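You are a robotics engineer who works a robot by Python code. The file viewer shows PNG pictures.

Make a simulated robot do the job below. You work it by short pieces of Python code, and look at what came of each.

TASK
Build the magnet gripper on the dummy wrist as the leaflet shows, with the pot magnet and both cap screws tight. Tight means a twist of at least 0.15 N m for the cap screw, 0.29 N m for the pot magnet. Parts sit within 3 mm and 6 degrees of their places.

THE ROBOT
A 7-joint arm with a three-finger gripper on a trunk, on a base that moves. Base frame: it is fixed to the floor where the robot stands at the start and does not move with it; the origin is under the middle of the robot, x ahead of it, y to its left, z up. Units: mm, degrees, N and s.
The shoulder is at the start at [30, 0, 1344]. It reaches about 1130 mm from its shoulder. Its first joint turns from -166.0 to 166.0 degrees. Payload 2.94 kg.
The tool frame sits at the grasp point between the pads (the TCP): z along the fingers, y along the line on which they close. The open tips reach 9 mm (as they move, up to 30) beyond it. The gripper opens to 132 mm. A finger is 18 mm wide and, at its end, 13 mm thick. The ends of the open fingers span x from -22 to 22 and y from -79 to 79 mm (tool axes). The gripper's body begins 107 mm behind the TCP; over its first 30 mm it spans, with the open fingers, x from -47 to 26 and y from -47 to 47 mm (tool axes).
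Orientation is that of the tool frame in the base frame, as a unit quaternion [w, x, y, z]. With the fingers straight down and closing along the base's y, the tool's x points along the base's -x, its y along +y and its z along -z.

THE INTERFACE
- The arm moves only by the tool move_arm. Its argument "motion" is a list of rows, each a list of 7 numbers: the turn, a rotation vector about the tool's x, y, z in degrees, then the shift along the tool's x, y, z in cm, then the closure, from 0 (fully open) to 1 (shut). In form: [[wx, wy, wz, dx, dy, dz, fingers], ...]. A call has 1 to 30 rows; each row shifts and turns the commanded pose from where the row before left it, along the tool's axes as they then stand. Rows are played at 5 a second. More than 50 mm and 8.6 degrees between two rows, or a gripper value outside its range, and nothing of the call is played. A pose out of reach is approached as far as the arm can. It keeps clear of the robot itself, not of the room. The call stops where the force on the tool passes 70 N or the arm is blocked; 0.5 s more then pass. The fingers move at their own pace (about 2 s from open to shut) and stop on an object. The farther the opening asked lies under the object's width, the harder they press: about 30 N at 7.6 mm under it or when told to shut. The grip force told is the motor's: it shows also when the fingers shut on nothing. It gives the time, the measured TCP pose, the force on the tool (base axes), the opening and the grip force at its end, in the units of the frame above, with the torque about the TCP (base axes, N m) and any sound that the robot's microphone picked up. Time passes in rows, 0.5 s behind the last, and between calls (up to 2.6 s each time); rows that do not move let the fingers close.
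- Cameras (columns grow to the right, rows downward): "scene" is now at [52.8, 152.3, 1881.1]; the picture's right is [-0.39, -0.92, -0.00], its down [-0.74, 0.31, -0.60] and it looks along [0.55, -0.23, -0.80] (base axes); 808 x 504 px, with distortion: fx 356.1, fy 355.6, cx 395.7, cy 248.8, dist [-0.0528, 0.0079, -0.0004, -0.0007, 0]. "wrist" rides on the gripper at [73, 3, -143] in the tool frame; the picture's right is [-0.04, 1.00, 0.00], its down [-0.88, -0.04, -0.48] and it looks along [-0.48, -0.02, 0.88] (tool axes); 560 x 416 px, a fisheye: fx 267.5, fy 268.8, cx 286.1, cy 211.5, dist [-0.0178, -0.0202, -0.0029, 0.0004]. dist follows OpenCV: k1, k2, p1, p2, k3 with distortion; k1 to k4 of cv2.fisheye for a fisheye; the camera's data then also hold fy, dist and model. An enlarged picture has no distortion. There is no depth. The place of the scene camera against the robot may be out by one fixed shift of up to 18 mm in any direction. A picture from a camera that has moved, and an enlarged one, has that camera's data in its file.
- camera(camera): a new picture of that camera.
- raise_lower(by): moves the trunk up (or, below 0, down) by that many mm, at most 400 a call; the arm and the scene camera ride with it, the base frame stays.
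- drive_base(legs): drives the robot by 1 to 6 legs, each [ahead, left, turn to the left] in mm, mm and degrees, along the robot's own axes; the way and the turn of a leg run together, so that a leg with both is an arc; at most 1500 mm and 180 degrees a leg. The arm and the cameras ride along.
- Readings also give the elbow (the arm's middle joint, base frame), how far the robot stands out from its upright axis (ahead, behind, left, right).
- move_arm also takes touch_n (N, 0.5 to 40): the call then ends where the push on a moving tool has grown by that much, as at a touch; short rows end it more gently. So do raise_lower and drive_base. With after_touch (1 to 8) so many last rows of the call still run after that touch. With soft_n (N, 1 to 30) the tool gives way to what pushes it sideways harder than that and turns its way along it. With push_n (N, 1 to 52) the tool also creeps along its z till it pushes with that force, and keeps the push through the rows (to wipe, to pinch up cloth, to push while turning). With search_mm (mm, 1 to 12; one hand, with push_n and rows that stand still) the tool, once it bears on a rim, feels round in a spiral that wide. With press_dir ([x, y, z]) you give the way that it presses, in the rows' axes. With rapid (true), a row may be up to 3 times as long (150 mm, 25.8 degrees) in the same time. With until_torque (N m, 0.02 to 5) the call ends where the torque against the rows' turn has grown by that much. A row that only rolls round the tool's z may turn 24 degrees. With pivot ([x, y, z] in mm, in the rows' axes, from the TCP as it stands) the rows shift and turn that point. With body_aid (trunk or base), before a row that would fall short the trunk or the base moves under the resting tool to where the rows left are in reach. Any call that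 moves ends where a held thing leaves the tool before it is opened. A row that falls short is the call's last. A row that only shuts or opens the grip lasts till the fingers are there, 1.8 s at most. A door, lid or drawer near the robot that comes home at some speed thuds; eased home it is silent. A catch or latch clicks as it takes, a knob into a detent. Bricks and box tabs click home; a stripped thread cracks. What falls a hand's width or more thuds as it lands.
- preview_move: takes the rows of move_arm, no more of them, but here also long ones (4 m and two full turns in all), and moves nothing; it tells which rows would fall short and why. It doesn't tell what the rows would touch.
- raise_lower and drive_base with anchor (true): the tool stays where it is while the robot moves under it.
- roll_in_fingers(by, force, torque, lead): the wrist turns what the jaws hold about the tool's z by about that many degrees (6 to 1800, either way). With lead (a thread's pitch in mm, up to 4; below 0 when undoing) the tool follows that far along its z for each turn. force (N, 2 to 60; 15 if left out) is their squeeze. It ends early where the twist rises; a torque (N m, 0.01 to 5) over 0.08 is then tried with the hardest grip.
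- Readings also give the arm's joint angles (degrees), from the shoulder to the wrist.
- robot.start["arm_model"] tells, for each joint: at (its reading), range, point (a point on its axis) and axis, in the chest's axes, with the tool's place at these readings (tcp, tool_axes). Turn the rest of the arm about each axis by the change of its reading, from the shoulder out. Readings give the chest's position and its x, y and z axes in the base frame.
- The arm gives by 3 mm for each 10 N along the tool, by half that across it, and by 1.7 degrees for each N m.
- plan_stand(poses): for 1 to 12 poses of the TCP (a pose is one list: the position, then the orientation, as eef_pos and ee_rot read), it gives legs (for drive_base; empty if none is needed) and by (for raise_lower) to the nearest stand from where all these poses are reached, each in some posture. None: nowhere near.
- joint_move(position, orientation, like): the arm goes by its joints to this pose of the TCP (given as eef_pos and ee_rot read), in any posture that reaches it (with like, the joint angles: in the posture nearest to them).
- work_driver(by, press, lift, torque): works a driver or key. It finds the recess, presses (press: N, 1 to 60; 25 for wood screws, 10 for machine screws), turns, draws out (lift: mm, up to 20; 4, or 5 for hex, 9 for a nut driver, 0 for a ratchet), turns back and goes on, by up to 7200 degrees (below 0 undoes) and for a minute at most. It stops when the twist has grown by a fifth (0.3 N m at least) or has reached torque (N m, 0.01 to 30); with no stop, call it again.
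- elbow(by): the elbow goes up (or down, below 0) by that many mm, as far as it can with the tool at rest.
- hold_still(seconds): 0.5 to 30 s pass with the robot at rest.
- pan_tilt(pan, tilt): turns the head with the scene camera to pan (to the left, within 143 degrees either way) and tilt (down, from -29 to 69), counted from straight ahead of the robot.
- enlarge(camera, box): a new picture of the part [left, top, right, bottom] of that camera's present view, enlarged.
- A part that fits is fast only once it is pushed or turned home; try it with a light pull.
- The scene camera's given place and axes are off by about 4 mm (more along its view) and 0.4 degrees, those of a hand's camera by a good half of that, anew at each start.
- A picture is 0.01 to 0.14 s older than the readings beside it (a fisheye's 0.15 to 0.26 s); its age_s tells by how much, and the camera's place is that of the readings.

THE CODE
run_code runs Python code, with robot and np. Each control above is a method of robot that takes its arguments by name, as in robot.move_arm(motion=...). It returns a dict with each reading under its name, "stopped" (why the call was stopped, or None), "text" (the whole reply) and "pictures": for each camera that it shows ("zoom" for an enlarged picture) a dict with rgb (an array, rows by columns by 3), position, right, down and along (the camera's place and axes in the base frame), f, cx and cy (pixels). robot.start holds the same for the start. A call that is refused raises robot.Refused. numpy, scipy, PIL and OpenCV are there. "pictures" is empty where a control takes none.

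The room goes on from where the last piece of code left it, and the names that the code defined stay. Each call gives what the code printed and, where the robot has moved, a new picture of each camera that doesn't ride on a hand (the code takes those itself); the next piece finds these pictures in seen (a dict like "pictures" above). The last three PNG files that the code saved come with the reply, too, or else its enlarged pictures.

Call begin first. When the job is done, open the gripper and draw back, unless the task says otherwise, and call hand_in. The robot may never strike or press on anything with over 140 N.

Request:
begin()

```text
The code runs in /workdir/runs/start0.
time_s: 0.0
eef_pos: [253.3, -457.9, 1155.7]
ee_rot: [-0.001, 0.0, 1.0, 0.001]
force: [-0.4, 0.4, 0.4]
torque: [0.01, -0.05, 0.02]
grip_width: 132.2
finger_force: 0.0
joint angles: [64.2, 11.6, 24.8, 104.1, 0.0, 39.4, -64.2]
elbow: [122.2, -192.3, 1718.3]
trunk travel left (down, up): [-408.0, 132.0]
robot x, y, heading: [5.0, -2.6, -0.1]
stands out: [314.0, 270.0, 270.0, 547.0]
chest position: [2.6, -3.5, 1343.7]
chest axes: [[1.0, 0.0, -0.0022], [0.0, 1.0, 0.0025], [0.0022, -0.0025, 1.0]]
head pan, tilt: [-22.8, 53.3]
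at 0 s; pictures: scene
```

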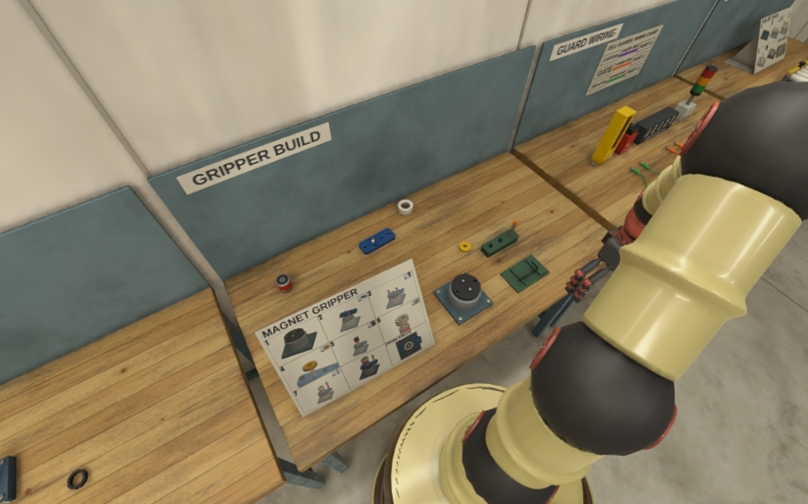

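```python
from PIL import Image
import cv2
def save(p,name,scale=1):
    im=Image.fromarray(p['rgb'])
    if scale!=1: im=im.resize((int(im.width*scale),int(im.height*scale)),Image.LANCZOS)
    im.save(name)
print(robot.start.keys()); print(robot.start['arm_model'])
r=robot.enlarge(camera='scene',box=[250,250,450,420]); print(r['text']); z=r['pictures']['zoom']; print({k:v for k,v in z.items() if k!='rgb'}, z['rgb'].shape); save(z,'a.png')
r=robot.enlarge(camera='scene',box=[420,190,570,335]); save(r['pictures']['zoom'],'b.png')
r=robot.enlarge(camera='scene',box=[260,180,440,310]); save(r['pictures']['zoom'],'c.png')
```

```text
dict_keys(['stopped', 'text', 'time_s', 'eef_pos', 'ee_rot', 'force', 'torque', 'grip_width', 'finger_force', 'joint angles', 'elbow', 'trunk travel left (down, up)', 'robot x, y, heading', 'stands out', 'chest position', 'chest axes', 'head pan, tilt', 'pictures', 'arm_model'])
{'at': [64.18, 11.64, 24.81, 104.08, 0.03, 39.36, -64.2], 'range': [[-164.0, 164.0], [-84.0, 118.0], [-26.0, 95.0], [2.0, 147.0], [-164.0, 164.0], [-115.0, 115.0], [-172.0, 172.0]], 'point': [[27.5, 2.9, -176.9], [27.1, 3.3, 1.1], [46.2, -36.7, 220.3], [118.3, -186.0, 376.0], [169.0, -290.7, 300.8], [247.2, -451.9, 84.7], [247.5, -452.1, 14.7]], 'axis': [[0.0022, -0.0025, -1.0], [0.9002, 0.4355, 0.0009], [0.9002, 0.4355, 0.0009], [0.9002, 0.4355, 0.0009], [0.2785, -0.5741, -0.7699], [0.9003, 0.4352, 0.0012], [0.0033, -0.0041, -1.0]], 'slides': [False, False, False, False, False, False, False], 'tcp': [248.1, -452.9, -183.3], 'tool_axes': [[-1.0, 0.0, -0.0033], [0.0, 1.0, -0.0041], [0.0033, -0.0041, -1.0]]}
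2.91 times; it has an f, cx and cy of its own
{'position': array([  52.8,  152.3, 1881.1]), 'right': array([-0.387 , -0.9221, -0.0014]), 'down': array([-0.7402,  0.3116, -0.5958]), 'along': array([ 0.5499, -0.2296, -0.8031]), 'f': 1037.1, 'cx': 539.9, 'cy': -3.5, 'age_s': 0.045} (507, 808, 3)
at 0 s; pictures: a.png, b.png, c.png
```

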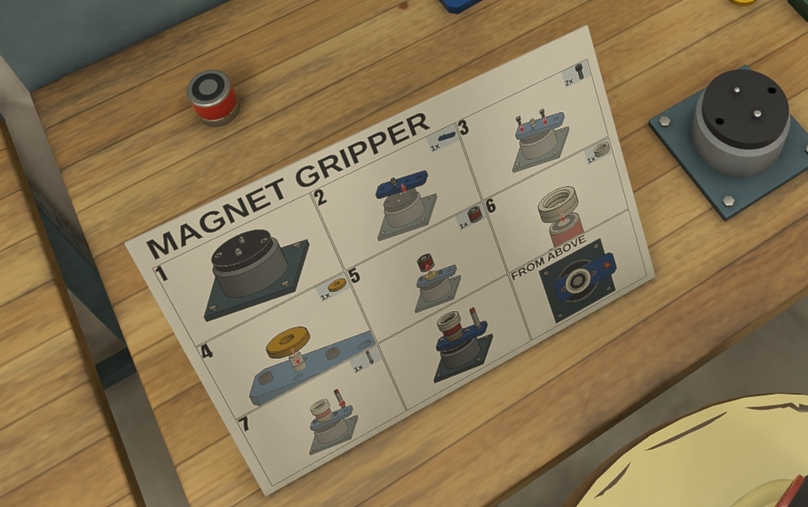

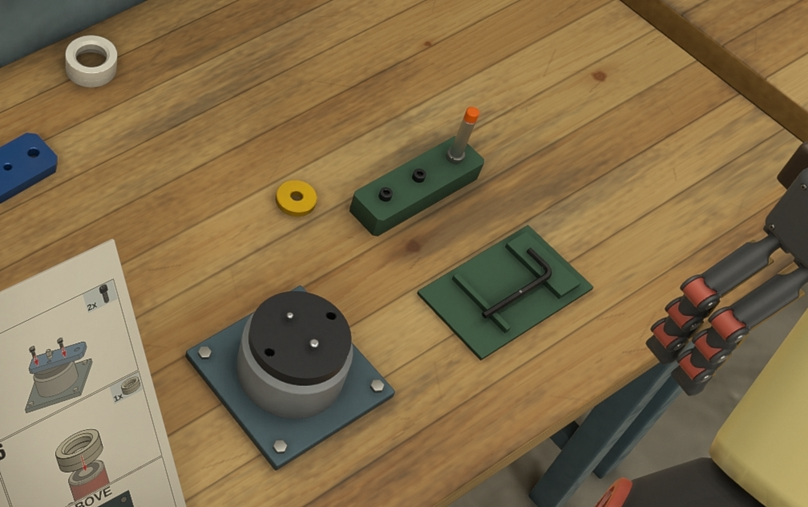

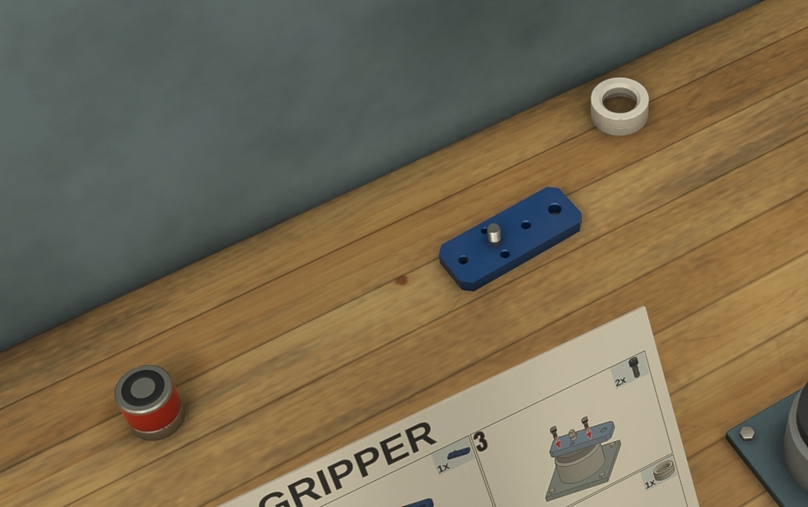

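```python
def zoom(cam,box,name=None):
    r=robot.enlarge(camera=cam,box=box); z=r['pictures']['zoom']
    if name: save(z,name)
    return z
zoom('scene',[255,300,365,390],'a.png');zoom('scene',[325,258,435,342],'b.png');zoom('scene',[290,335,410,420],'c.png')
```

```text
at 0 s; pictures: a.png, b.png, c.png
```

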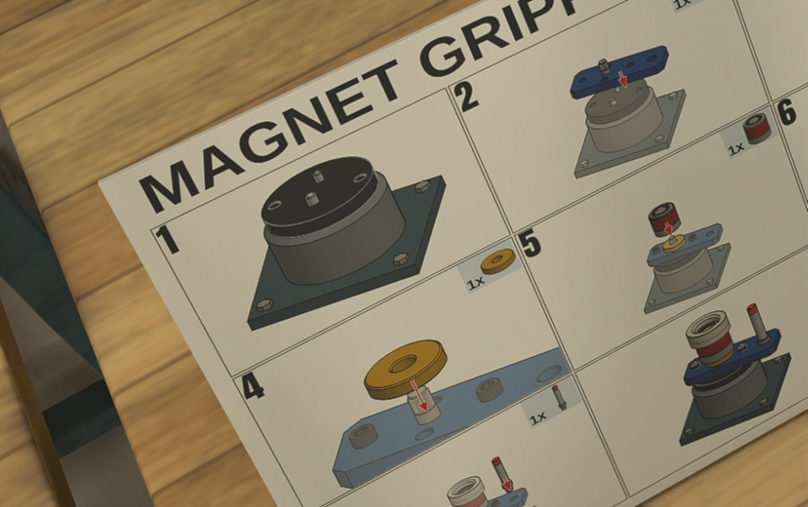

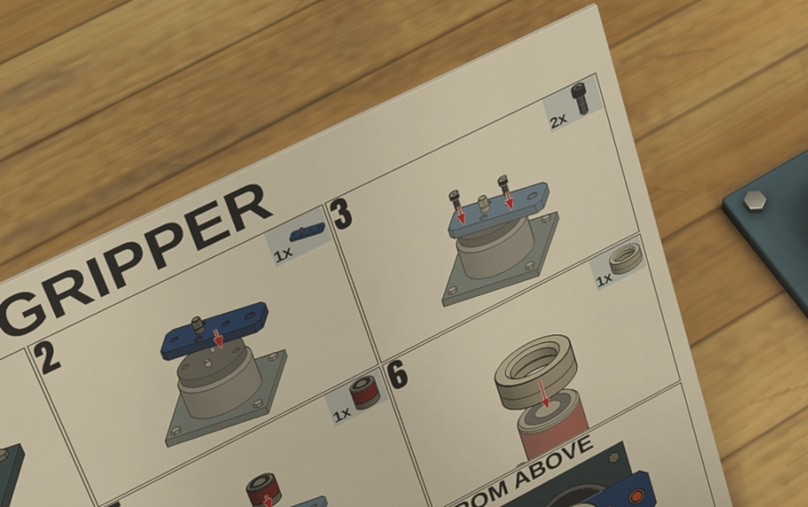

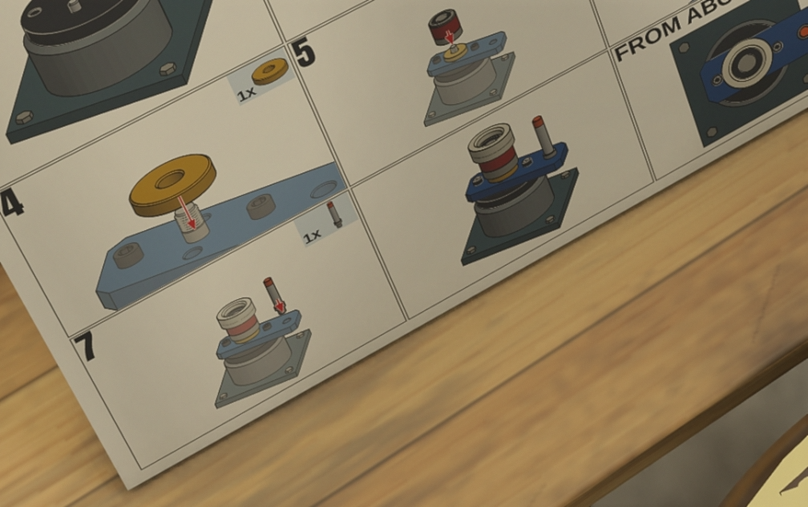

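```python
from scipy.spatial.transform import Rotation as Rot
import json
np.set_printoptions(precision=2,suppress=True,linewidth=150)
def q2R(q): return Rot.from_quat([q[1],q[2],q[3],q[0]]).as_matrix()
def R2q(R):
    x,y,z,w=Rot.from_matrix(R).as_quat(); return [float(w),float(x),float(y),float(z)]
def cam(name,fn=None,scale=1):
    r=robot.camera(camera=name); p=r['pictures'][name]
    if fn: save(p,fn,scale)
    return p
r=robot.camera(camera='wrist'); print(r['text']); p=r['pictures']['wrist']; print({k:v for k,v in p.items() if k!='rgb'}); save(p,'a.png',1.5)
print({k:v for k,v in robot.start['pictures']['scene'].items() if k!='rgb'})
zoom('scene',[380,320,440,370],'b.png')
zoom('scene',[490,245,560,300],'c.png')
```

```text
taken
{'position': array([ 180.2, -456.2, 1300.2]), 'right': array([0.04, 1.  , 0.  ]), 'down': array([ 0.88, -0.04,  0.47]), 'along': array([ 0.47, -0.02, -0.88]), 'f': 267.5, 'cx': 286.1, 'cy': 211.5, 'fy': 268.8, 'dist': array([-0.02, -0.02, -0.  ,  0.  ]), 'model': 'fisheye', 'age_s': 0.207}
{'position': array([  52.8,  152.3, 1881.1]), 'right': array([-0.39, -0.92, -0.  ]), 'down': array([-0.74,  0.31, -0.6 ]), 'along': array([ 0.55, -0.23, -0.8 ]), 'f': 356.1, 'cx': 395.7, 'cy': 248.8, 'fy': 355.6, 'dist': array([-0.05,  0.01, -0.  , -0.  ,  0.  ]), 'model': 'radial', 'age_s': 0.045}
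at 0 s; pictures: a.png, b.png, c.png
```

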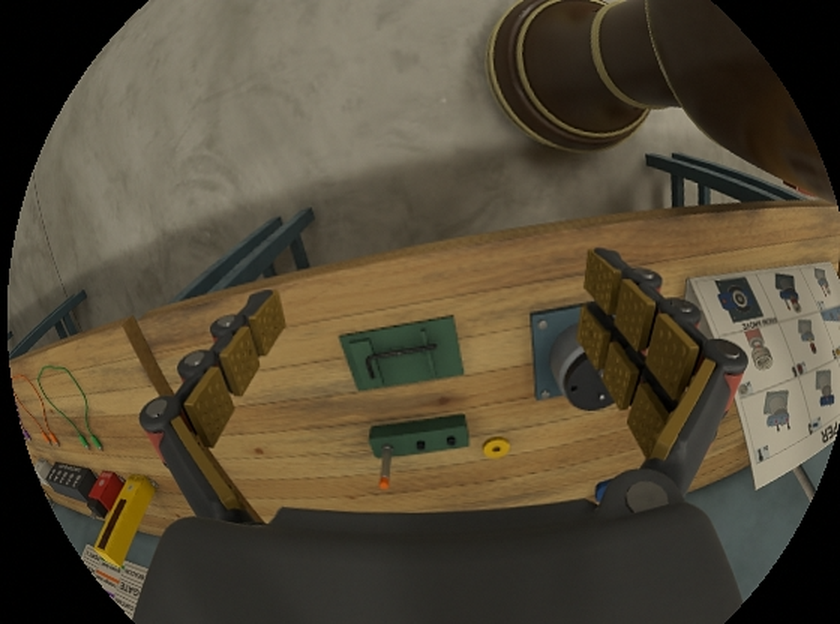

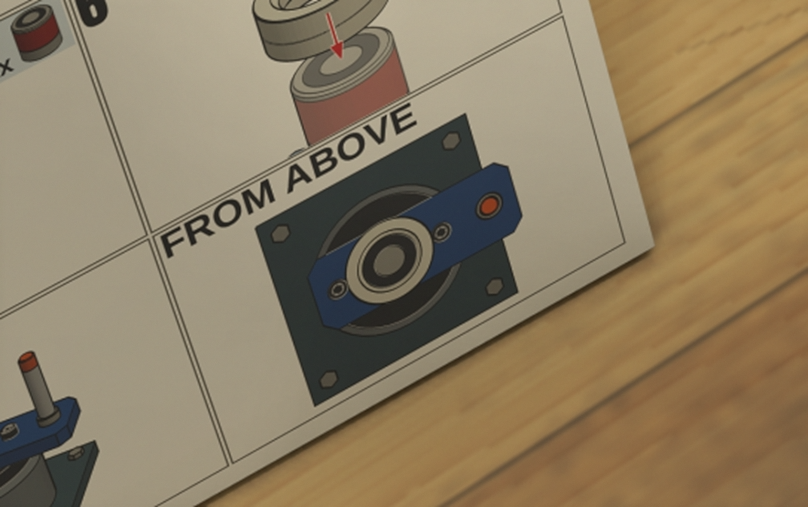

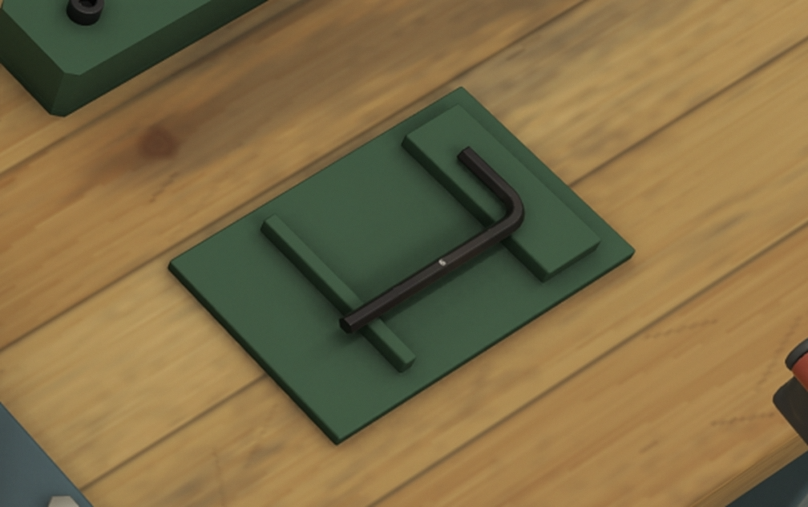

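```python
WD=np.array([-0.0178,-0.0202,-0.0029,0.0004]); SD=np.array([-0.0528,0.0079,-0.0004,-0.0007,0])
def ray(p,u,v):
    m=p.get('model')
    if m is None:
        x=(u-p['cx'])/p['f']; y=(v-p['cy'])/p.get('fy',p['f'])
    else:
        K=np.array([[p['f'],0,p['cx']],[0,p['fy'],p['cy']],[0,0,1.]])
        pt=np.array([[[u,v]]],float)
        if m=='fisheye': x,y=cv2.fisheye.undistortPoints(pt,K,np.array(p['dist'],float))[0,0]
        else: x,y=cv2.undistortPoints(pt,K,np.array(p['dist'],float))[0,0]
    d=x*np.array(p['right'])+y*np.array(p['down'])+np.array(p['along'])
    return np.array(p['position'],float), d/np.linalg.norm(d)
def proj(p,X):
    X=np.atleast_2d(np.array(X,float))-p['position']
    M=np.array([p['right'],p['down'],p['along']]).T
    c=np.linalg.solve(M,X.T).T
    m=p.get('model')
    if m is None:
        return np.stack([p['cx']+p['f']*c[:,0]/c[:,2],p['cy']+p.get('fy',p['f'])*c[:,1]/c[:,2]],1)
    K=np.array([[p['f'],0,p['cx']],[0,p['fy'],p['cy']],[0,0,1.]])
    if m=='fisheye': return cv2.fisheye.projectPoints(c[None],np.zeros(3),np.zeros(3),K,np.array(p['dist'],float))[0][0]
    return cv2.projectPoints(c,np.zeros(3),np.zeros(3),K,np.array(p['dist'],float))[0][:,0]
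def onz(p,u,v,z):
    o,d=ray(p,u,v); return o+d*(z-o[2])/d[2]
def tri(rays):
    A=np.zeros((3,3));b=np.zeros(3)
    for o,d in rays:
        P=np.eye(3)-np.outer(d,d);A+=P;b+=P@o
    X=np.linalg.solve(A,b)
    return X,[round(float(np.linalg.norm(np.cross(X-o,d))),2) for o,d in rays]
S0=robot.start['pictures']['scene']; W0=p
X,e=tri([ray(S0,465,246),ray(W0,496/1.5,447/1.5)]);print(X,e)
zt=X[2]
for n,(u,v) in dict(magnet=(283,282),plate=(377,241),ring=(405,206),wrist=(464,297),block=(499,241),key=(525,273),l1=(255,332),l2=(412,259),l3=(434,346),l4=(304,416),edge1=(300,470),edge2=(600,262),back1=(224,282),back2=(512,150)).items():
    print(n,onz(S0,u,v,zt))
print(p['right'],p['down'],p['along'],repr(p['right'][0]))
```

```text
[ 662.04 -370.9   859.52] [4.9, 4.9]
magnet [770.85 262.94 859.52]
plate [811.21 -90.84 859.52]
ring [ 931.29 -254.5   859.52]
wrist [ 485.66 -268.96  859.52]
block [ 638.76 -500.8   859.52]
key [ 485.18 -507.85  859.52]
l1 [625.89 382.09 859.52]
l2 [ 689.15 -175.1   859.52]
l3 [ 374.72 -105.19  859.52]
l4 [332.42 302.68 859.52]
edge1 [212.22 344.54 859.52]
edge2 [ 418.18 -783.03  859.52]
back1 [848.24 449.33 859.52]
back2 [1063.83 -844.99  859.52]
[0.04 1.   0.  ] [ 0.88 -0.04  0.47] [ 0.47 -0.02 -0.88] np.float64(0.0428)
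at 0 s; pictures: none, as the robot has not moved
```

```python
print(tri([ray(S0,412,259),ray(W0,755/1.5,487/1.5)]),tri([ray(S0,434,346),ray(W0,686/1.5,279/1.5)]))
ST={'r':robot.start,'g':0.0}
def upd(r):
    ST['r']=r; return r
def pose():
    r=ST['r']; return np.array(r['eef_pos'],float), q2R(r['ee_rot'])
def brief(r):
    print('t',r['time_s'],'pos',np.array(r['eef_pos']),'q',r['ee_rot'],'F',r['force'],'T',r['torque'],'w',r['grip_width'],'ff',r['finger_force'],'stop',r['stopped'])
def Rdown(yaw=0,tilt=0):
    # yaw about base z ; tilt: fingers lean forward (+x at yaw 0)
    R0=np.array([[-1,0,0],[0,1,0],[0,0,-1.]])
    return Rot.from_euler('z',yaw,degrees=True).as_matrix()@Rot.from_euler('y',-tilt,degrees=True).as_matrix()@R0
def rows_to(P0,R0,P1,R1,g,step=40,astep=7.5,n=None):
    rv=Rot.from_matrix(R0.T@R1).as_rotvec()
    if n is None: n=max(1,int(np.ceil(max(np.linalg.norm(P1-P0)/step,np.degrees(np.linalg.norm(rv))/astep))))
    rows=[];R=R0.copy();dR=Rot.from_rotvec(rv/n).as_matrix()
    for i in range(n):
        d=R.T@((P1-P0)/n)/10
        rows.append([*map(float,np.degrees(rv/n)),*map(float,d),float(g)]); R=R@dR
    return rows
def goto(P,R=None,g=None,step=40,astep=7.5,verbose=True,**kw):
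    P0,R0=pose()
    if R is None: R=R0
    if g is None: g=ST['g']
    ST['g']=g
    rows=rows_to(P0,R0,np.array(P,float),R,g,step,astep)
    for i in range(0,len(rows),30):
        r=upd(robot.move_arm(motion=rows[i:i+30],**kw))
        if r['stopped']: break
    if verbose: brief(r)
    return r
r=goto([480,-330,1120],Rdown(0)); print(r['text'])
W1=cam('wrist','a.png',1.5)
```

```text
(array([ 520.99,  -88.54, 1123.  ]), [3.73, 3.73]) (array([ 373.52, -105.04,  859.2 ]), [1.24, 1.24])
t 2.0 pos [ 478.6 -332.2 1119.4] q [-0.002, 0.0, 1.0, 0.0] F [-0.7, -0.7, -0.2] T [0.05, 0.0, 0.01] w 132.2 ff 0.1 stop None
time_s: 2.0
eef_pos: [478.6, -332.2, 1119.4]
ee_rot: [-0.002, 0.0, 1.0, 0.0]
force: [-0.7, -0.7, -0.2]
torque: [0.05, 0.0, 0.01]
grip_width: 132.2
finger_force: 0.1
joint angles: [36.6, 19.3, 25.2, 96.4, 0.0, 39.0, -36.5]
elbow: [238.9, -155.7, 1685.5]
joints allow a turn about the tool's z of: [200.0, -130.0]
trunk travel left (down, up): [-408.0, 132.0]
robot x, y, heading: [5.0, -2.6, -0.1]
stands out: [546.0, 270.0, 270.0, 420.0]
chest position: [5.8, -3.0, 1344.2]
chest axes: [[1.0, 0.0, -0.0038], [0.0, 1.0, 0.0018], [0.0038, -0.0018, 1.0]]
head pan, tilt: [-22.8, 53.3]
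at 2 s; pictures: scene, a.png
```

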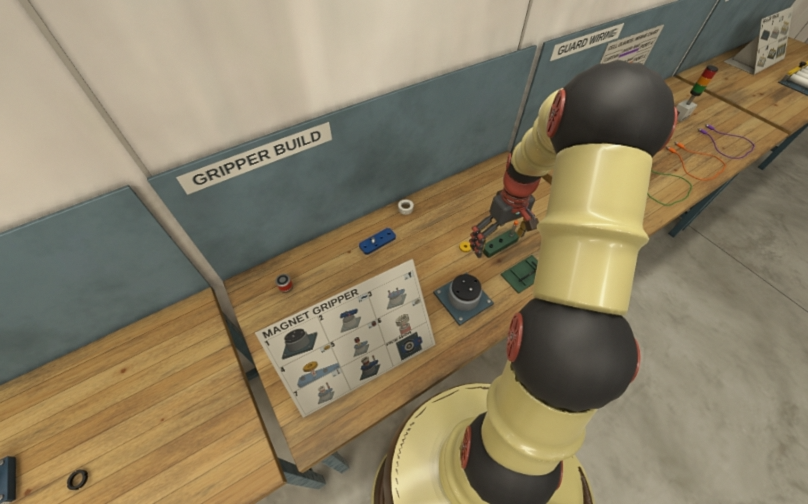

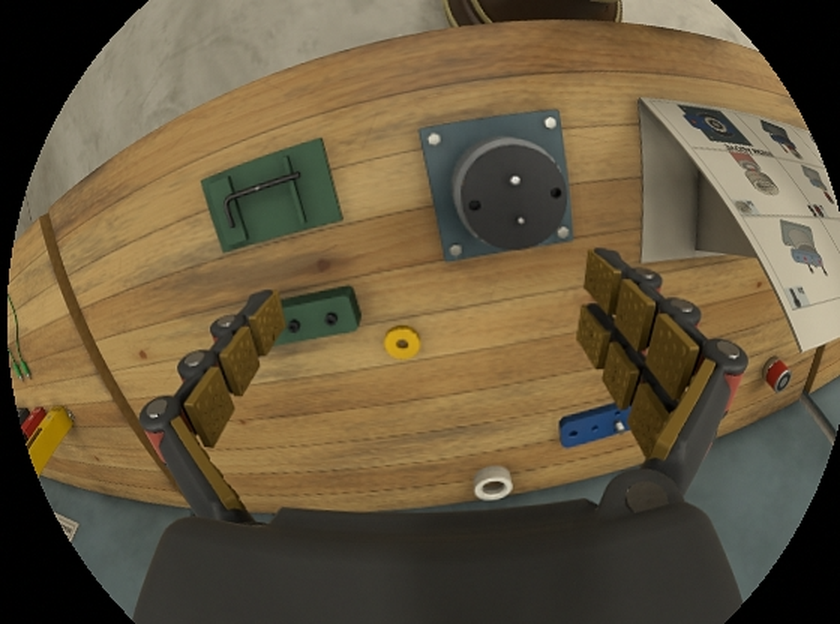

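```python
Z1=zoom('wrist',[270,65,400,180],'a.png')
Z2=zoom('wrist',[125,85,235,170],'b.png')
Z3=zoom('wrist',[180,180,290,245],'c.png')
print({k:v for k,v in Z1.items() if k!='rgb'},Z1['rgb'].shape)
```

```text
{'position': array([ 407. , -329.4, 1264.3]), 'right': array([ 0.04,  1.  , -0.  ]), 'down': array([ 0.88, -0.04,  0.47]), 'along': array([ 0.47, -0.02, -0.88]), 'f': 952.9, 'cx': 64.2, 'cy': 653.2, 'age_s': 0.233} (560, 560, 3)
at 2 s; pictures: a.png, b.png, c.png
```

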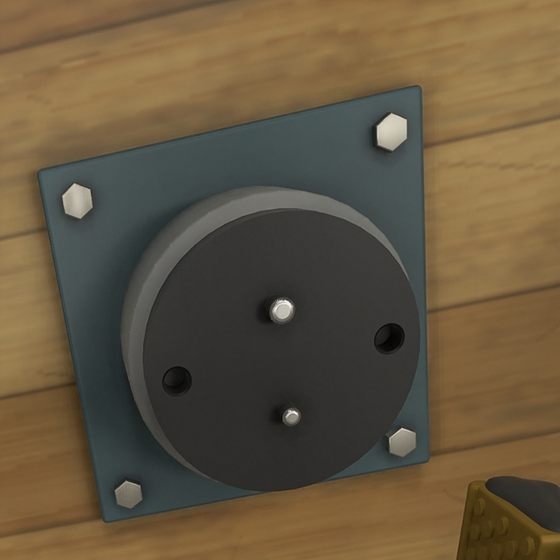

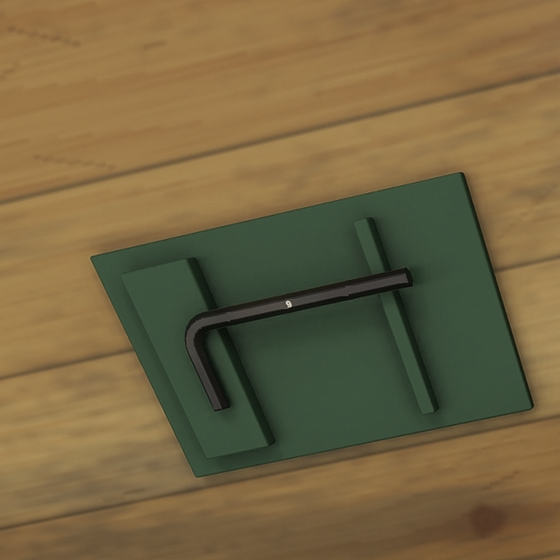

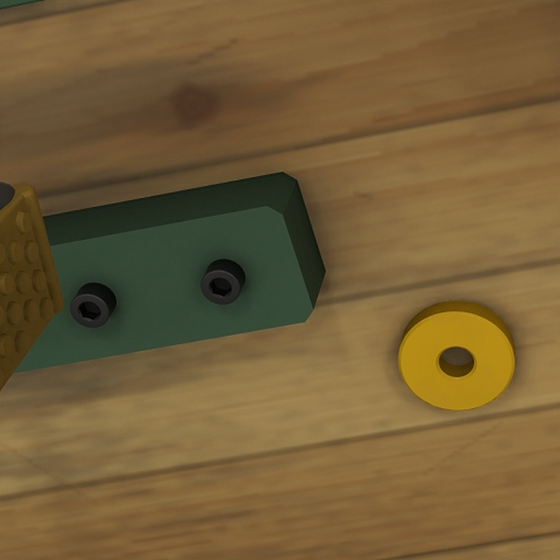

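```python
def grip(g,n=1,verbose=True):
    ST['g']=g
    r=upd(robot.move_arm(motion=[[0,0,0,0,0,0,float(g)]]*n))
    if verbose: brief(r)
    return r
def montage(ims,name,cols=None,scale=1):
    ims=[i['rgb'] if isinstance(i,dict) else i for i in ims]
    cols=cols or len(ims); h=max(i.shape[0] for i in ims); w=max(i.shape[1] for i in ims)
    rws=int(np.ceil(len(ims)/cols)); M=np.zeros((rws*h,cols*w,3),np.uint8)
    for k,i in enumerate(ims): M[(k//cols)*h:(k//cols)*h+i.shape[0],(k%cols)*w:(k%cols)*w+i.shape[1]]=i
    im=Image.fromarray(M)
    if scale!=1: im=im.resize((int(im.width*scale),int(im.height*scale)),Image.LANCZOS)
    im.save(name)
GW={};GS={}
for g in [0.3,0.5,0.7,0.8,0.9,1.0]:
    grip(g,3); GW[g]=cam('wrist'); GS[g]=zoom('scene',[450,180,570,280])
montage(list(GW.values()),'a.png',3); montage(list(GS.values()),'b.png',3,0.7)
```

```text
t 4.3 pos [ 478.5 -329.4 1122.7] q [-0.001, -0.001, 1.0, 0.0] F [0.3, -0.3, -0.2] T [-0.01, 0.02, -0.01] w 91.9 ff 0.0 stop None
t 5.7 pos [ 478.5 -329.6 1122.9] q [-0.002, -0.001, 1.0, 0.001] F [0.2, -0.5, 0.1] T [-0.01, -0.01, 0.01] w 66.1 ff 0.1 stop None
t 7.1 pos [ 478.3 -329.7 1122.4] q [0.001, 0.0, 1.0, 0.0] F [-0.1, 0.1, 0.3] T [0.02, 0.03, -0.03] w 39.8 ff 0.1 stop None
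t 8.5 pos [ 478.1 -329.2 1122.6] q [0.001, 0.0, 1.0, 0.0] F [-0.5, 0.6, 0.5] T [-0.03, -0.03, -0.01] w 26.2 ff 0.0 stop None
t 9.9 pos [ 478.3 -329.9 1122.8] q [0.001, 0.0, 1.0, 0.001] F [-0.3, 0.3, -0.6] T [0.01, -0.01, -0.01] w 12.8 ff 0.1 stop None
t 11.1 pos [ 478.1 -329.4 1123. ] q [0.001, 0.0, 1.0, 0.001] F [-0.5, 0.2, -0.3] T [-0.04, 0.01, 0.01] w 0.0 ff 25.0 stop None
at 11 s; pictures: scene, a.png, b.png
```

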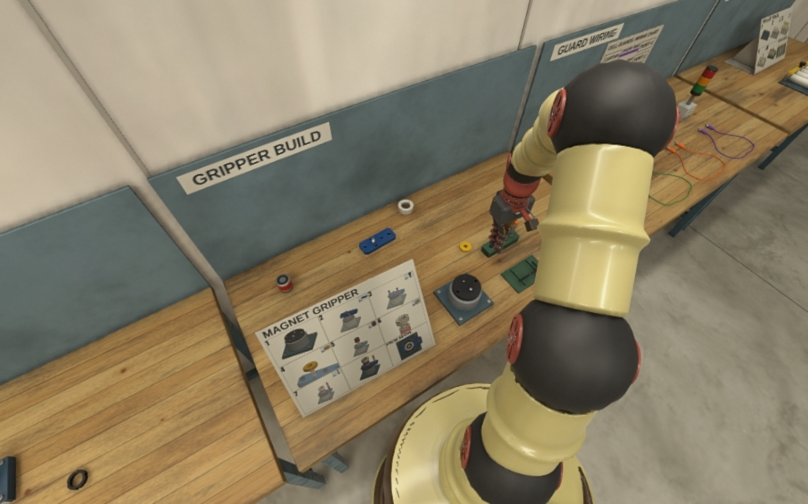

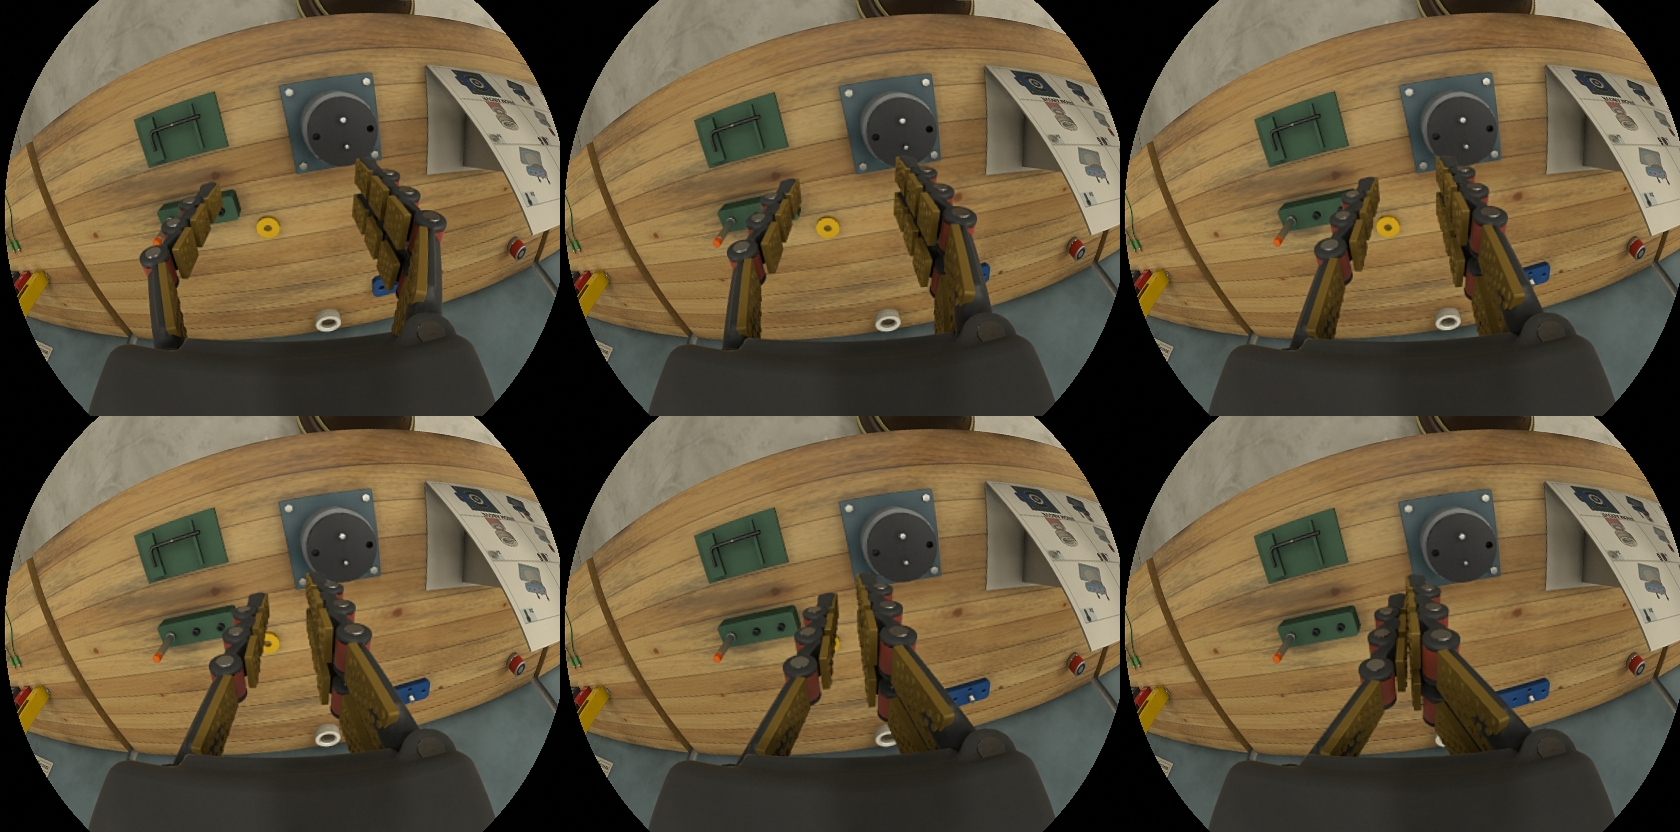

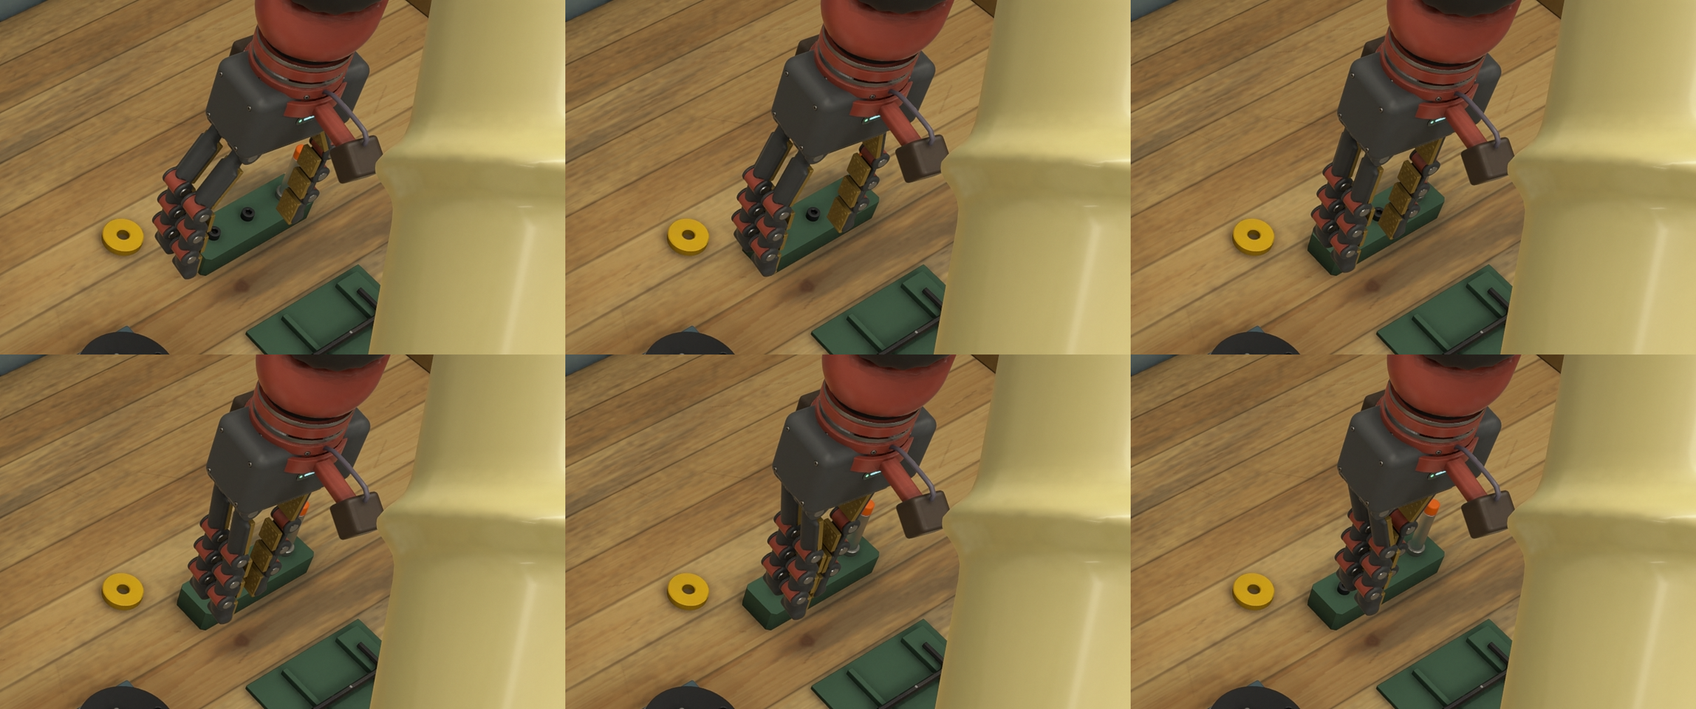

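```python
def zoom_at(camname,X,size,name=None,base=None):
    # enlarge round world point X; size = box size in px
    p=base or cam(camname)
    u,v=proj(p,X)[0]; H,W=p['rgb'].shape[:2]
    l=int(np.clip(u-size/2,0,W-size)); t=int(np.clip(v-size/2,0,H-size))
    z=zoom(camname,[l,t,l+size,t+size],name)
    return z
def settle(s=1.0): return upd(robot.hold_still(seconds=s))
def ortho(p,c,z,half=60,res=0.2,yaw=0):
    # top view; up = +x (rot by yaw), left = +y
    n=int(2*half/res); a=(np.arange(n)-(n-1)/2)*res
    U,V=np.meshgrid(a,a); cy,sy=np.cos(np.radians(yaw)),np.sin(np.radians(yaw))
    dx=-V; dy=-U
    X=np.stack([c[0]+cy*dx-sy*dy,c[1]+sy*dx+cy*dy,np.full_like(U,z)],-1).reshape(-1,3)
    uv=proj(p,X).reshape(n,n,2).astype(np.float32)
    return cv2.remap(p['rgb'],uv[...,0],uv[...,1],cv2.INTER_CUBIC)
grip(0.0,2)
CAL=[]
DW=np.array([487,-270,925.])
def view(P,R,X,size=130):
    goto(P,R,verbose=False); r=settle(1.5); brief(r)
    w=cam('wrist'); z=zoom_at('wrist',X,size,base=w)
    d=dict(r=r,w=w,z=z); return d
for P,yaw,tilt in [([487,-275,1010],0,0),([487,-280,1010],60,0),([487,-280,1010],120,0),([487,-280,1010],-60,0),([487,-290,1020],-120,0),([487,-290,1020],-175,0)]:
    if yaw==-60: goto([487,-280,1010],Rdown(30),verbose=False)
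    CAL.append(view(P,Rdown(yaw,tilt),DW,150))
montage([c['z'] for c in CAL],'a.png',3)
```

```text
t 13.5 pos [ 478.4 -329.6 1122.3] q [0.0, 0.001, 1.0, -0.001] F [-0.3, 0.2, 0.4] T [0.01, 0.0, -0.01] w 131.9 ff 0.2 stop None
t 16.3 pos [ 485.5 -275.2 1008.8] q [0.0, 0.001, 1.0, -0.001] F [-0.7, -0.9, 0.4] T [0.0, 0.01, 0.03] w 131.9 ff 0.0 stop None
t 20.0 pos [ 490.2 -278.2 1010.5] q [0.001, -0.501, 0.865, 0.001] F [-0.4, -0.5, 0.9] T [0.01, -0.02, 0.02] w 131.9 ff 0.1 stop None
t 23.5 pos [ 485.8 -281.3 1009.3] q [0.0, 0.866, -0.5, 0.0] F [0.2, -0.3, 0.3] T [0.05, -0.01, -0.01] w 131.9 ff 0.0 stop None
t 30.4 pos [ 486.8 -279.5 1011.2] q [-0.002, 0.497, 0.868, -0.002] F [0.6, 1.1, -0.2] T [0.01, 0.0, -0.02] w 131.9 ff 0.0 stop None
t 34.1 pos [ 486.8 -290.5 1019.7] q [0.001, 0.865, 0.501, 0.002] F [0.2, 0.1, -0.1] T [-0.03, -0.01, -0.02] w 131.9 ff 0.1 stop None
t 37.7 pos [ 487.6 -289.8 1018.9] q [-0.001, 0.999, 0.042, 0.003] F [0.2, 0.2, 0.1] T [0.02, -0.02, 0.0] w 131.9 ff 0.0 stop None
at 38 s; pictures: scene, a.png
```

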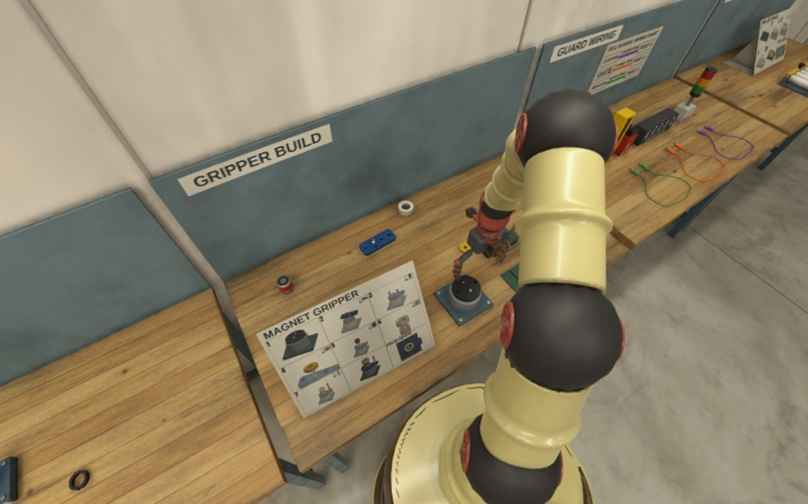

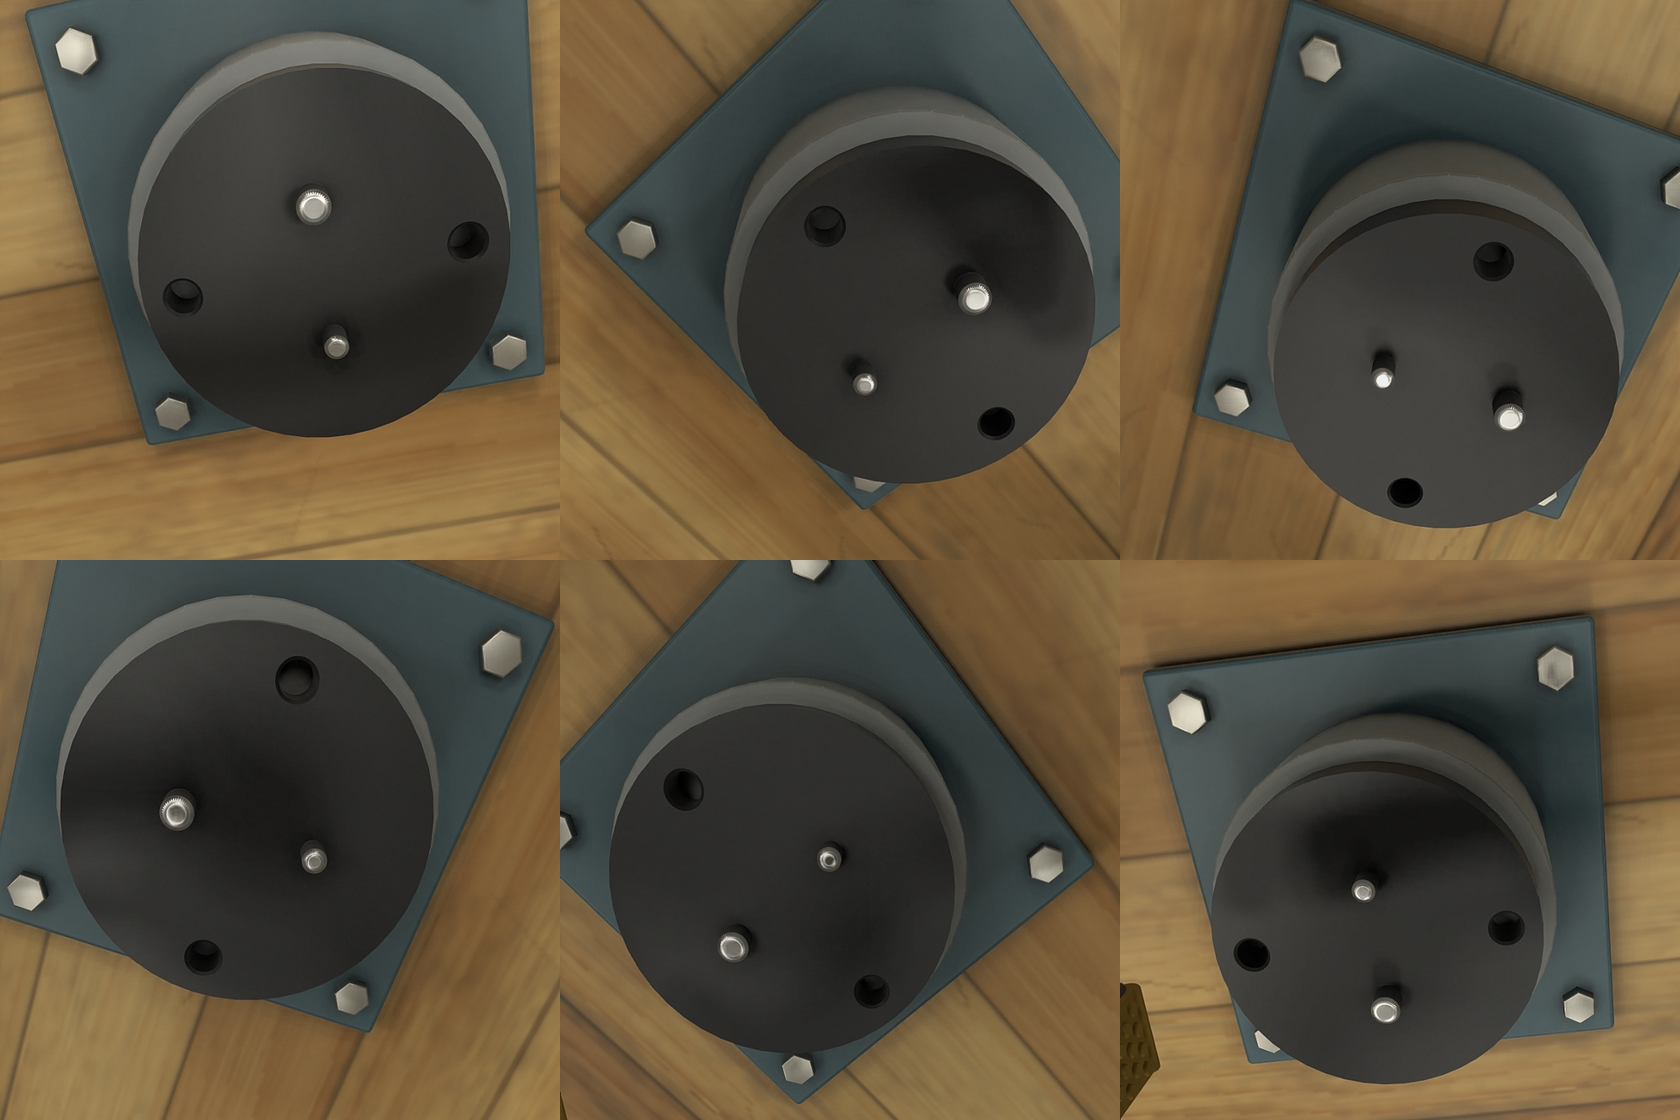

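```python
from scipy.optimize import least_squares
obs=[]
def add(p,off,**k):
    for n,(u,v) in k.items(): obs.append((p,n,u-off[0],v-off[1]))
add(CAL[0]['z'],(0,0),big=(314,207),small=(337,348),hR=(183,296),hL=(468,240),A=(76,51),C=(173,413),D=(509,352))
add(CAL[1]['z'],(560,0),big=(976,299),small=(865,384),hR=(825,226),hL=(996,423),C=(636,239))
add(CAL[2]['z'],(1120,0),big=(1510,418),small=(1383,380),hR=(1493,261),hL=(1405,492),C=(1320,59),D=(1232,399))
add(CAL[3]['z'],(0,560),big=(176,812),small=(314,861),hL=(297,679),hR=(203,957),D=(501,653),A=(27,891),C=(352,998))
add(CAL[4]['z'],(560,560),big=(733,947),small=(829,859),hL=(683,789),hR=(871,991),C=(1046,863),A=(797,1069))
add(CAL[5]['z'],(1120,560),big=(1385,1011),small=(1363,891),hL=(1251,954),hR=(1506,927),D=(1188,712),C=(1556,668),A=(1578,1006))
add(Z1,(0,0),big=(282,311),small=(291,417),hR=(177,381),hL=(389,338),A=(77,201),C=(128,494),D=(402,442))
names=sorted(set(o[1] for o in obs))
X0={}
for n in names:
    X0[n],e=tri([ray(p,u,v) for p,m,u,v in obs if m==n]); print(n,X0[n],e)
def corr(p,c):
    q=dict(p); M=np.array([p['right'],p['down'],p['along']]).T
    U,_,Vt=np.linalg.svd(M); M=U@Vt
    q['position']=p['position']+M@c[:3]; M2=M@Rot.from_rotvec(np.radians(c[3:6])).as_matrix()
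    q['right'],q['down'],q['along']=M2.T
    return q
def res(x):
    c=x[:6]; X=dict(zip(names,x[6:].reshape(-1,3))); out=[]
    for p,n,u,v in obs: out+=list(proj(corr(p,c),X[n])[0]-[u,v])
    return np.array(out+list(c[:3]/2.5)+list(c[3:]/0.25))
s=least_squares(res,np.concatenate([np.zeros(6)]+[X0[n] for n in names]))
print(s.x[:6],np.std(s.fun)); 
for n,X in zip(names,s.x[6:].reshape(-1,3)): print(n,X)
print(s.fun.reshape(-1,2).T)
for c in CAL:
    P=np.array(c['r']['eef_pos']);R=q2R(c['r']['ee_rot']); z=c['z']
    print(R.T@(z['position']-P), (R.T@np.array([z['right'],z['down'],z['along']]).T).T.round(4).tolist())
```

```text
A [ 425.89 -324.74  880.12] [1.15, 0.79, 1.22, 0.25, 1.03]
C [ 536.26 -307.34  882.3 ] [1.17, 0.97, 2.07, 0.92, 0.78, 0.77, 1.71]
D [ 519.28 -196.83  881.98] [1.07, 2.11, 0.47, 1.07, 1.06]
big [ 455.88 -263.13  952.67] [1.48, 1.29, 1.97, 1.06, 1.52, 0.92, 0.74]
hL [ 467.07 -226.58  944.17] [1.32, 1.02, 1.86, 1.02, 1.43, 0.99, 0.41]
hR [ 477.62 -294.49  944.18] [1.33, 1.24, 1.87, 0.98, 1.24, 1.05, 0.95]
small [ 488.87 -258.11  952.98] [1.46, 1.14, 2.18, 0.99, 1.41, 1.1, 0.84]
[-2.61 -1.85 -4.15 -0.15  0.44 -0.37] 1.5229696549961695
A [ 423.73 -326.33  873.67]
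C [ 538.2  -307.64  874.53]
D [ 519.68 -193.07  873.87]
big [ 454.32 -262.46  947.1 ]
hL [ 465.68 -224.37  938.27]
hR [ 477.21 -294.9   938.32]
small [ 488.64 -256.94  947.31]
[[ 0.19  0.07  0.83  0.05  1.13  0.36 -0.34 -0.18  0.36  0.52  0.31  0.59 -3.32 -3.8  -2.72 -2.64 -3.57 -3.45  0.67  0.84  0.51  0.43  1.14 -0.18
  -0.17 -1.43 -0.76 -0.87 -0.06  0.19  0.58  2.4   2.43  2.96  2.2   0.41  1.29  2.27  0.93  0.71 -0.18  0.45  0.35 -0.15 -0.92 -1.04 -1.66  1.75]
 [-0.76 -1.45  0.18  0.3   0.46 -0.44 -1.37 -1.25 -0.51 -1.07 -1.65 -0.26 -0.75 -1.54 -0.87 -0.64 -0.85 -0.64  0.68  0.36 -0.11 -0.28 -0.05  0.6
  -0.04 -1.2  -1.31 -2.12 -1.54 -0.59 -2.    3.1   3.94  3.67  3.75  2.39  2.6   1.61  0.42  0.89  0.29  0.96 -1.05 -0.87 -0.63 -0.74 -0.61 -1.5 ]]
[  71.61    2.87 -144.91] [[-0.0427, 0.9991, 0.001], [-0.8799, -0.0371, -0.4738], [-0.4732, -0.0211, 0.8806]]
[  74.9     3.14 -143.  ] [[-0.0433, 0.999, -0.0008], [-0.8784, -0.0384, -0.4764], [-0.476, -0.0199, 0.8792]]
[  73.01    4.74 -143.4 ] [[-0.0427, 0.9991, 0.0], [-0.8786, -0.0376, -0.4762], [-0.4757, -0.0204, 0.8794]]
[  72.38    2.51 -142.31] [[-0.0442, 0.999, -0.0018], [-0.8783, -0.0398, -0.4764], [-0.476, -0.0193, 0.8792]]
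[  72.18    2.56 -143.21] [[-0.0431, 0.999, -0.0014], [-0.8782, -0.0386, -0.4767], [-0.4763, -0.0194, 0.8791]]
[  73.73    3.38 -143.76] [[-0.0432, 0.9991, 0.0003], [-0.8773, -0.0378, -0.4785], [-0.478, -0.0209, 0.8781]]
at 38 s; pictures: none, as the robot has not moved
```

```python
CT=np.array([73,3,-143.]); 
CM=np.array([[-0.0432,0.9991,-0.0005],[-0.8784,-0.0382,-0.4764],[-0.4759,-0.0202,0.8793]]).T
U,_,Vt=np.linalg.svd(CM); CM=U@Vt
def from_eef(p,r):
    q=dict(p); P=np.array(r['eef_pos']);R=q2R(r['ee_rot'])
    q['position']=P+R@CT; q['right'],q['down'],q['along']=(R@CM).T
    return q
idx={id(c['z']):c for c in CAL}
for mode in ['cam','eef']:
    ob=[((p if mode=='cam' else from_eef(p,idx[id(p)]['r'])),n,u,v) for p,n,u,v in obs if id(p) in idx]
    def res(x):
        c=x[:6]; X=dict(zip(names,x[6:].reshape(-1,3))); out=[]
        for p,n,u,v in ob: out+=list(proj(corr(p,c),X[n])[0]-[u,v])
        return np.array(out+list(c[:3]/2.5)+list(c[3:]/0.25))
    s=least_squares(res,np.concatenate([np.zeros(6)]+[X0[n] for n in names]))
    print(mode,s.x[:6],np.std(s.fun)); print(s.x[6:].reshape(-1,3))
for i in range(4):
    r=settle(0.5); w=cam('wrist'); print(r['eef_pos'],r['ee_rot'],w['position'],w['along'].round(4).tolist(), r['chest position'], r['joint angles'])
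print(r['text'])
```

```text
cam [-2.48 -1.38 -3.77 -0.2   0.4  -0.39] 1.6121006575677985
[[ 424.27 -325.85  876.65]
 [ 537.63 -307.39  877.46]
 [ 519.3  -194.03  876.67]
 [ 454.65 -262.64  949.25]
 [ 465.91 -224.97  940.56]
 [ 477.31 -294.79  940.53]
 [ 488.63 -257.19  949.47]]
eef [-2.83 -3.54 -6.92  0.24  0.68 -1.08] 1.985302423519678
[[ 420.05 -329.96  853.95]
 [ 542.3  -307.74  856.76]
 [ 520.86 -186.24  855.13]
 [ 452.56 -260.99  935.44]
 [ 464.04 -220.52  925.67]
 [ 477.25 -294.95  926.09]
 [ 488.82 -254.71  935.77]]
[487.6, -289.8, 1018.9] [-0.001, 0.999, 0.042, 0.003] [ 560.5 -287.3 1163.1] [-0.4729, -0.0174, -0.881] [5.5, -1.6, 1350.4] [32.6, 24.9, 33.1, 94.2, 0.6, 27.5, 142.1]
[487.6, -289.8, 1018.9] [-0.001, 0.999, 0.042, 0.003] [ 560.5 -287.3 1163.1] [-0.4729, -0.0174, -0.881] [5.5, -1.6, 1350.4] [32.6, 24.9, 33.1, 94.2, 0.6, 27.5, 142.1]
[487.6, -289.8, 1018.9] [-0.001, 0.999, 0.042, 0.003] [ 560.5 -287.3 1163.1] [-0.4729, -0.0174, -0.881] [5.5, -1.6, 1350.4] [32.6, 24.9, 33.1, 94.2, 0.6, 27.5, 142.1]
[487.6, -289.8, 1019.0] [-0.001, 0.999, 0.042, 0.003] [ 560.5 -287.3 1163.2] [-0.4729, -0.0174, -0.881] [5.5, -1.6, 1350.4] [32.6, 24.9, 33.1, 94.2, 0.6, 27.5, 142.1]
time_s: 39.8
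eef_pos: [487.6, -289.8, 1019.0]
ee_rot: [-0.001, 0.999, 0.042, 0.003]
force: [1.3, 0.1, -0.1]
mean force: [-0.47, -0.03, -0.54]
torque: [-0.03, -0.02, 0.01]
grip_width: 131.9
finger_force: 0.0
joint angles: [32.6, 24.9, 33.1, 94.2, 0.6, 27.5, 142.1]
elbow: [286.8, -164.8, 1637.8]
trunk travel left (down, up): [-415.0, 125.0]
robot x, y, heading: [5.0, -2.6, -0.1]
stands out: [582.0, 270.0, 271.0, 379.0]
chest position: [5.5, -1.6, 1350.4]
chest axes: [[1.0, 0.0, -0.0044], [0.0, 1.0, 0.0015], [0.0044, -0.0015, 1.0]]
head pan, tilt: [-22.8, 53.3]
at 40 s; pictures: scene
```

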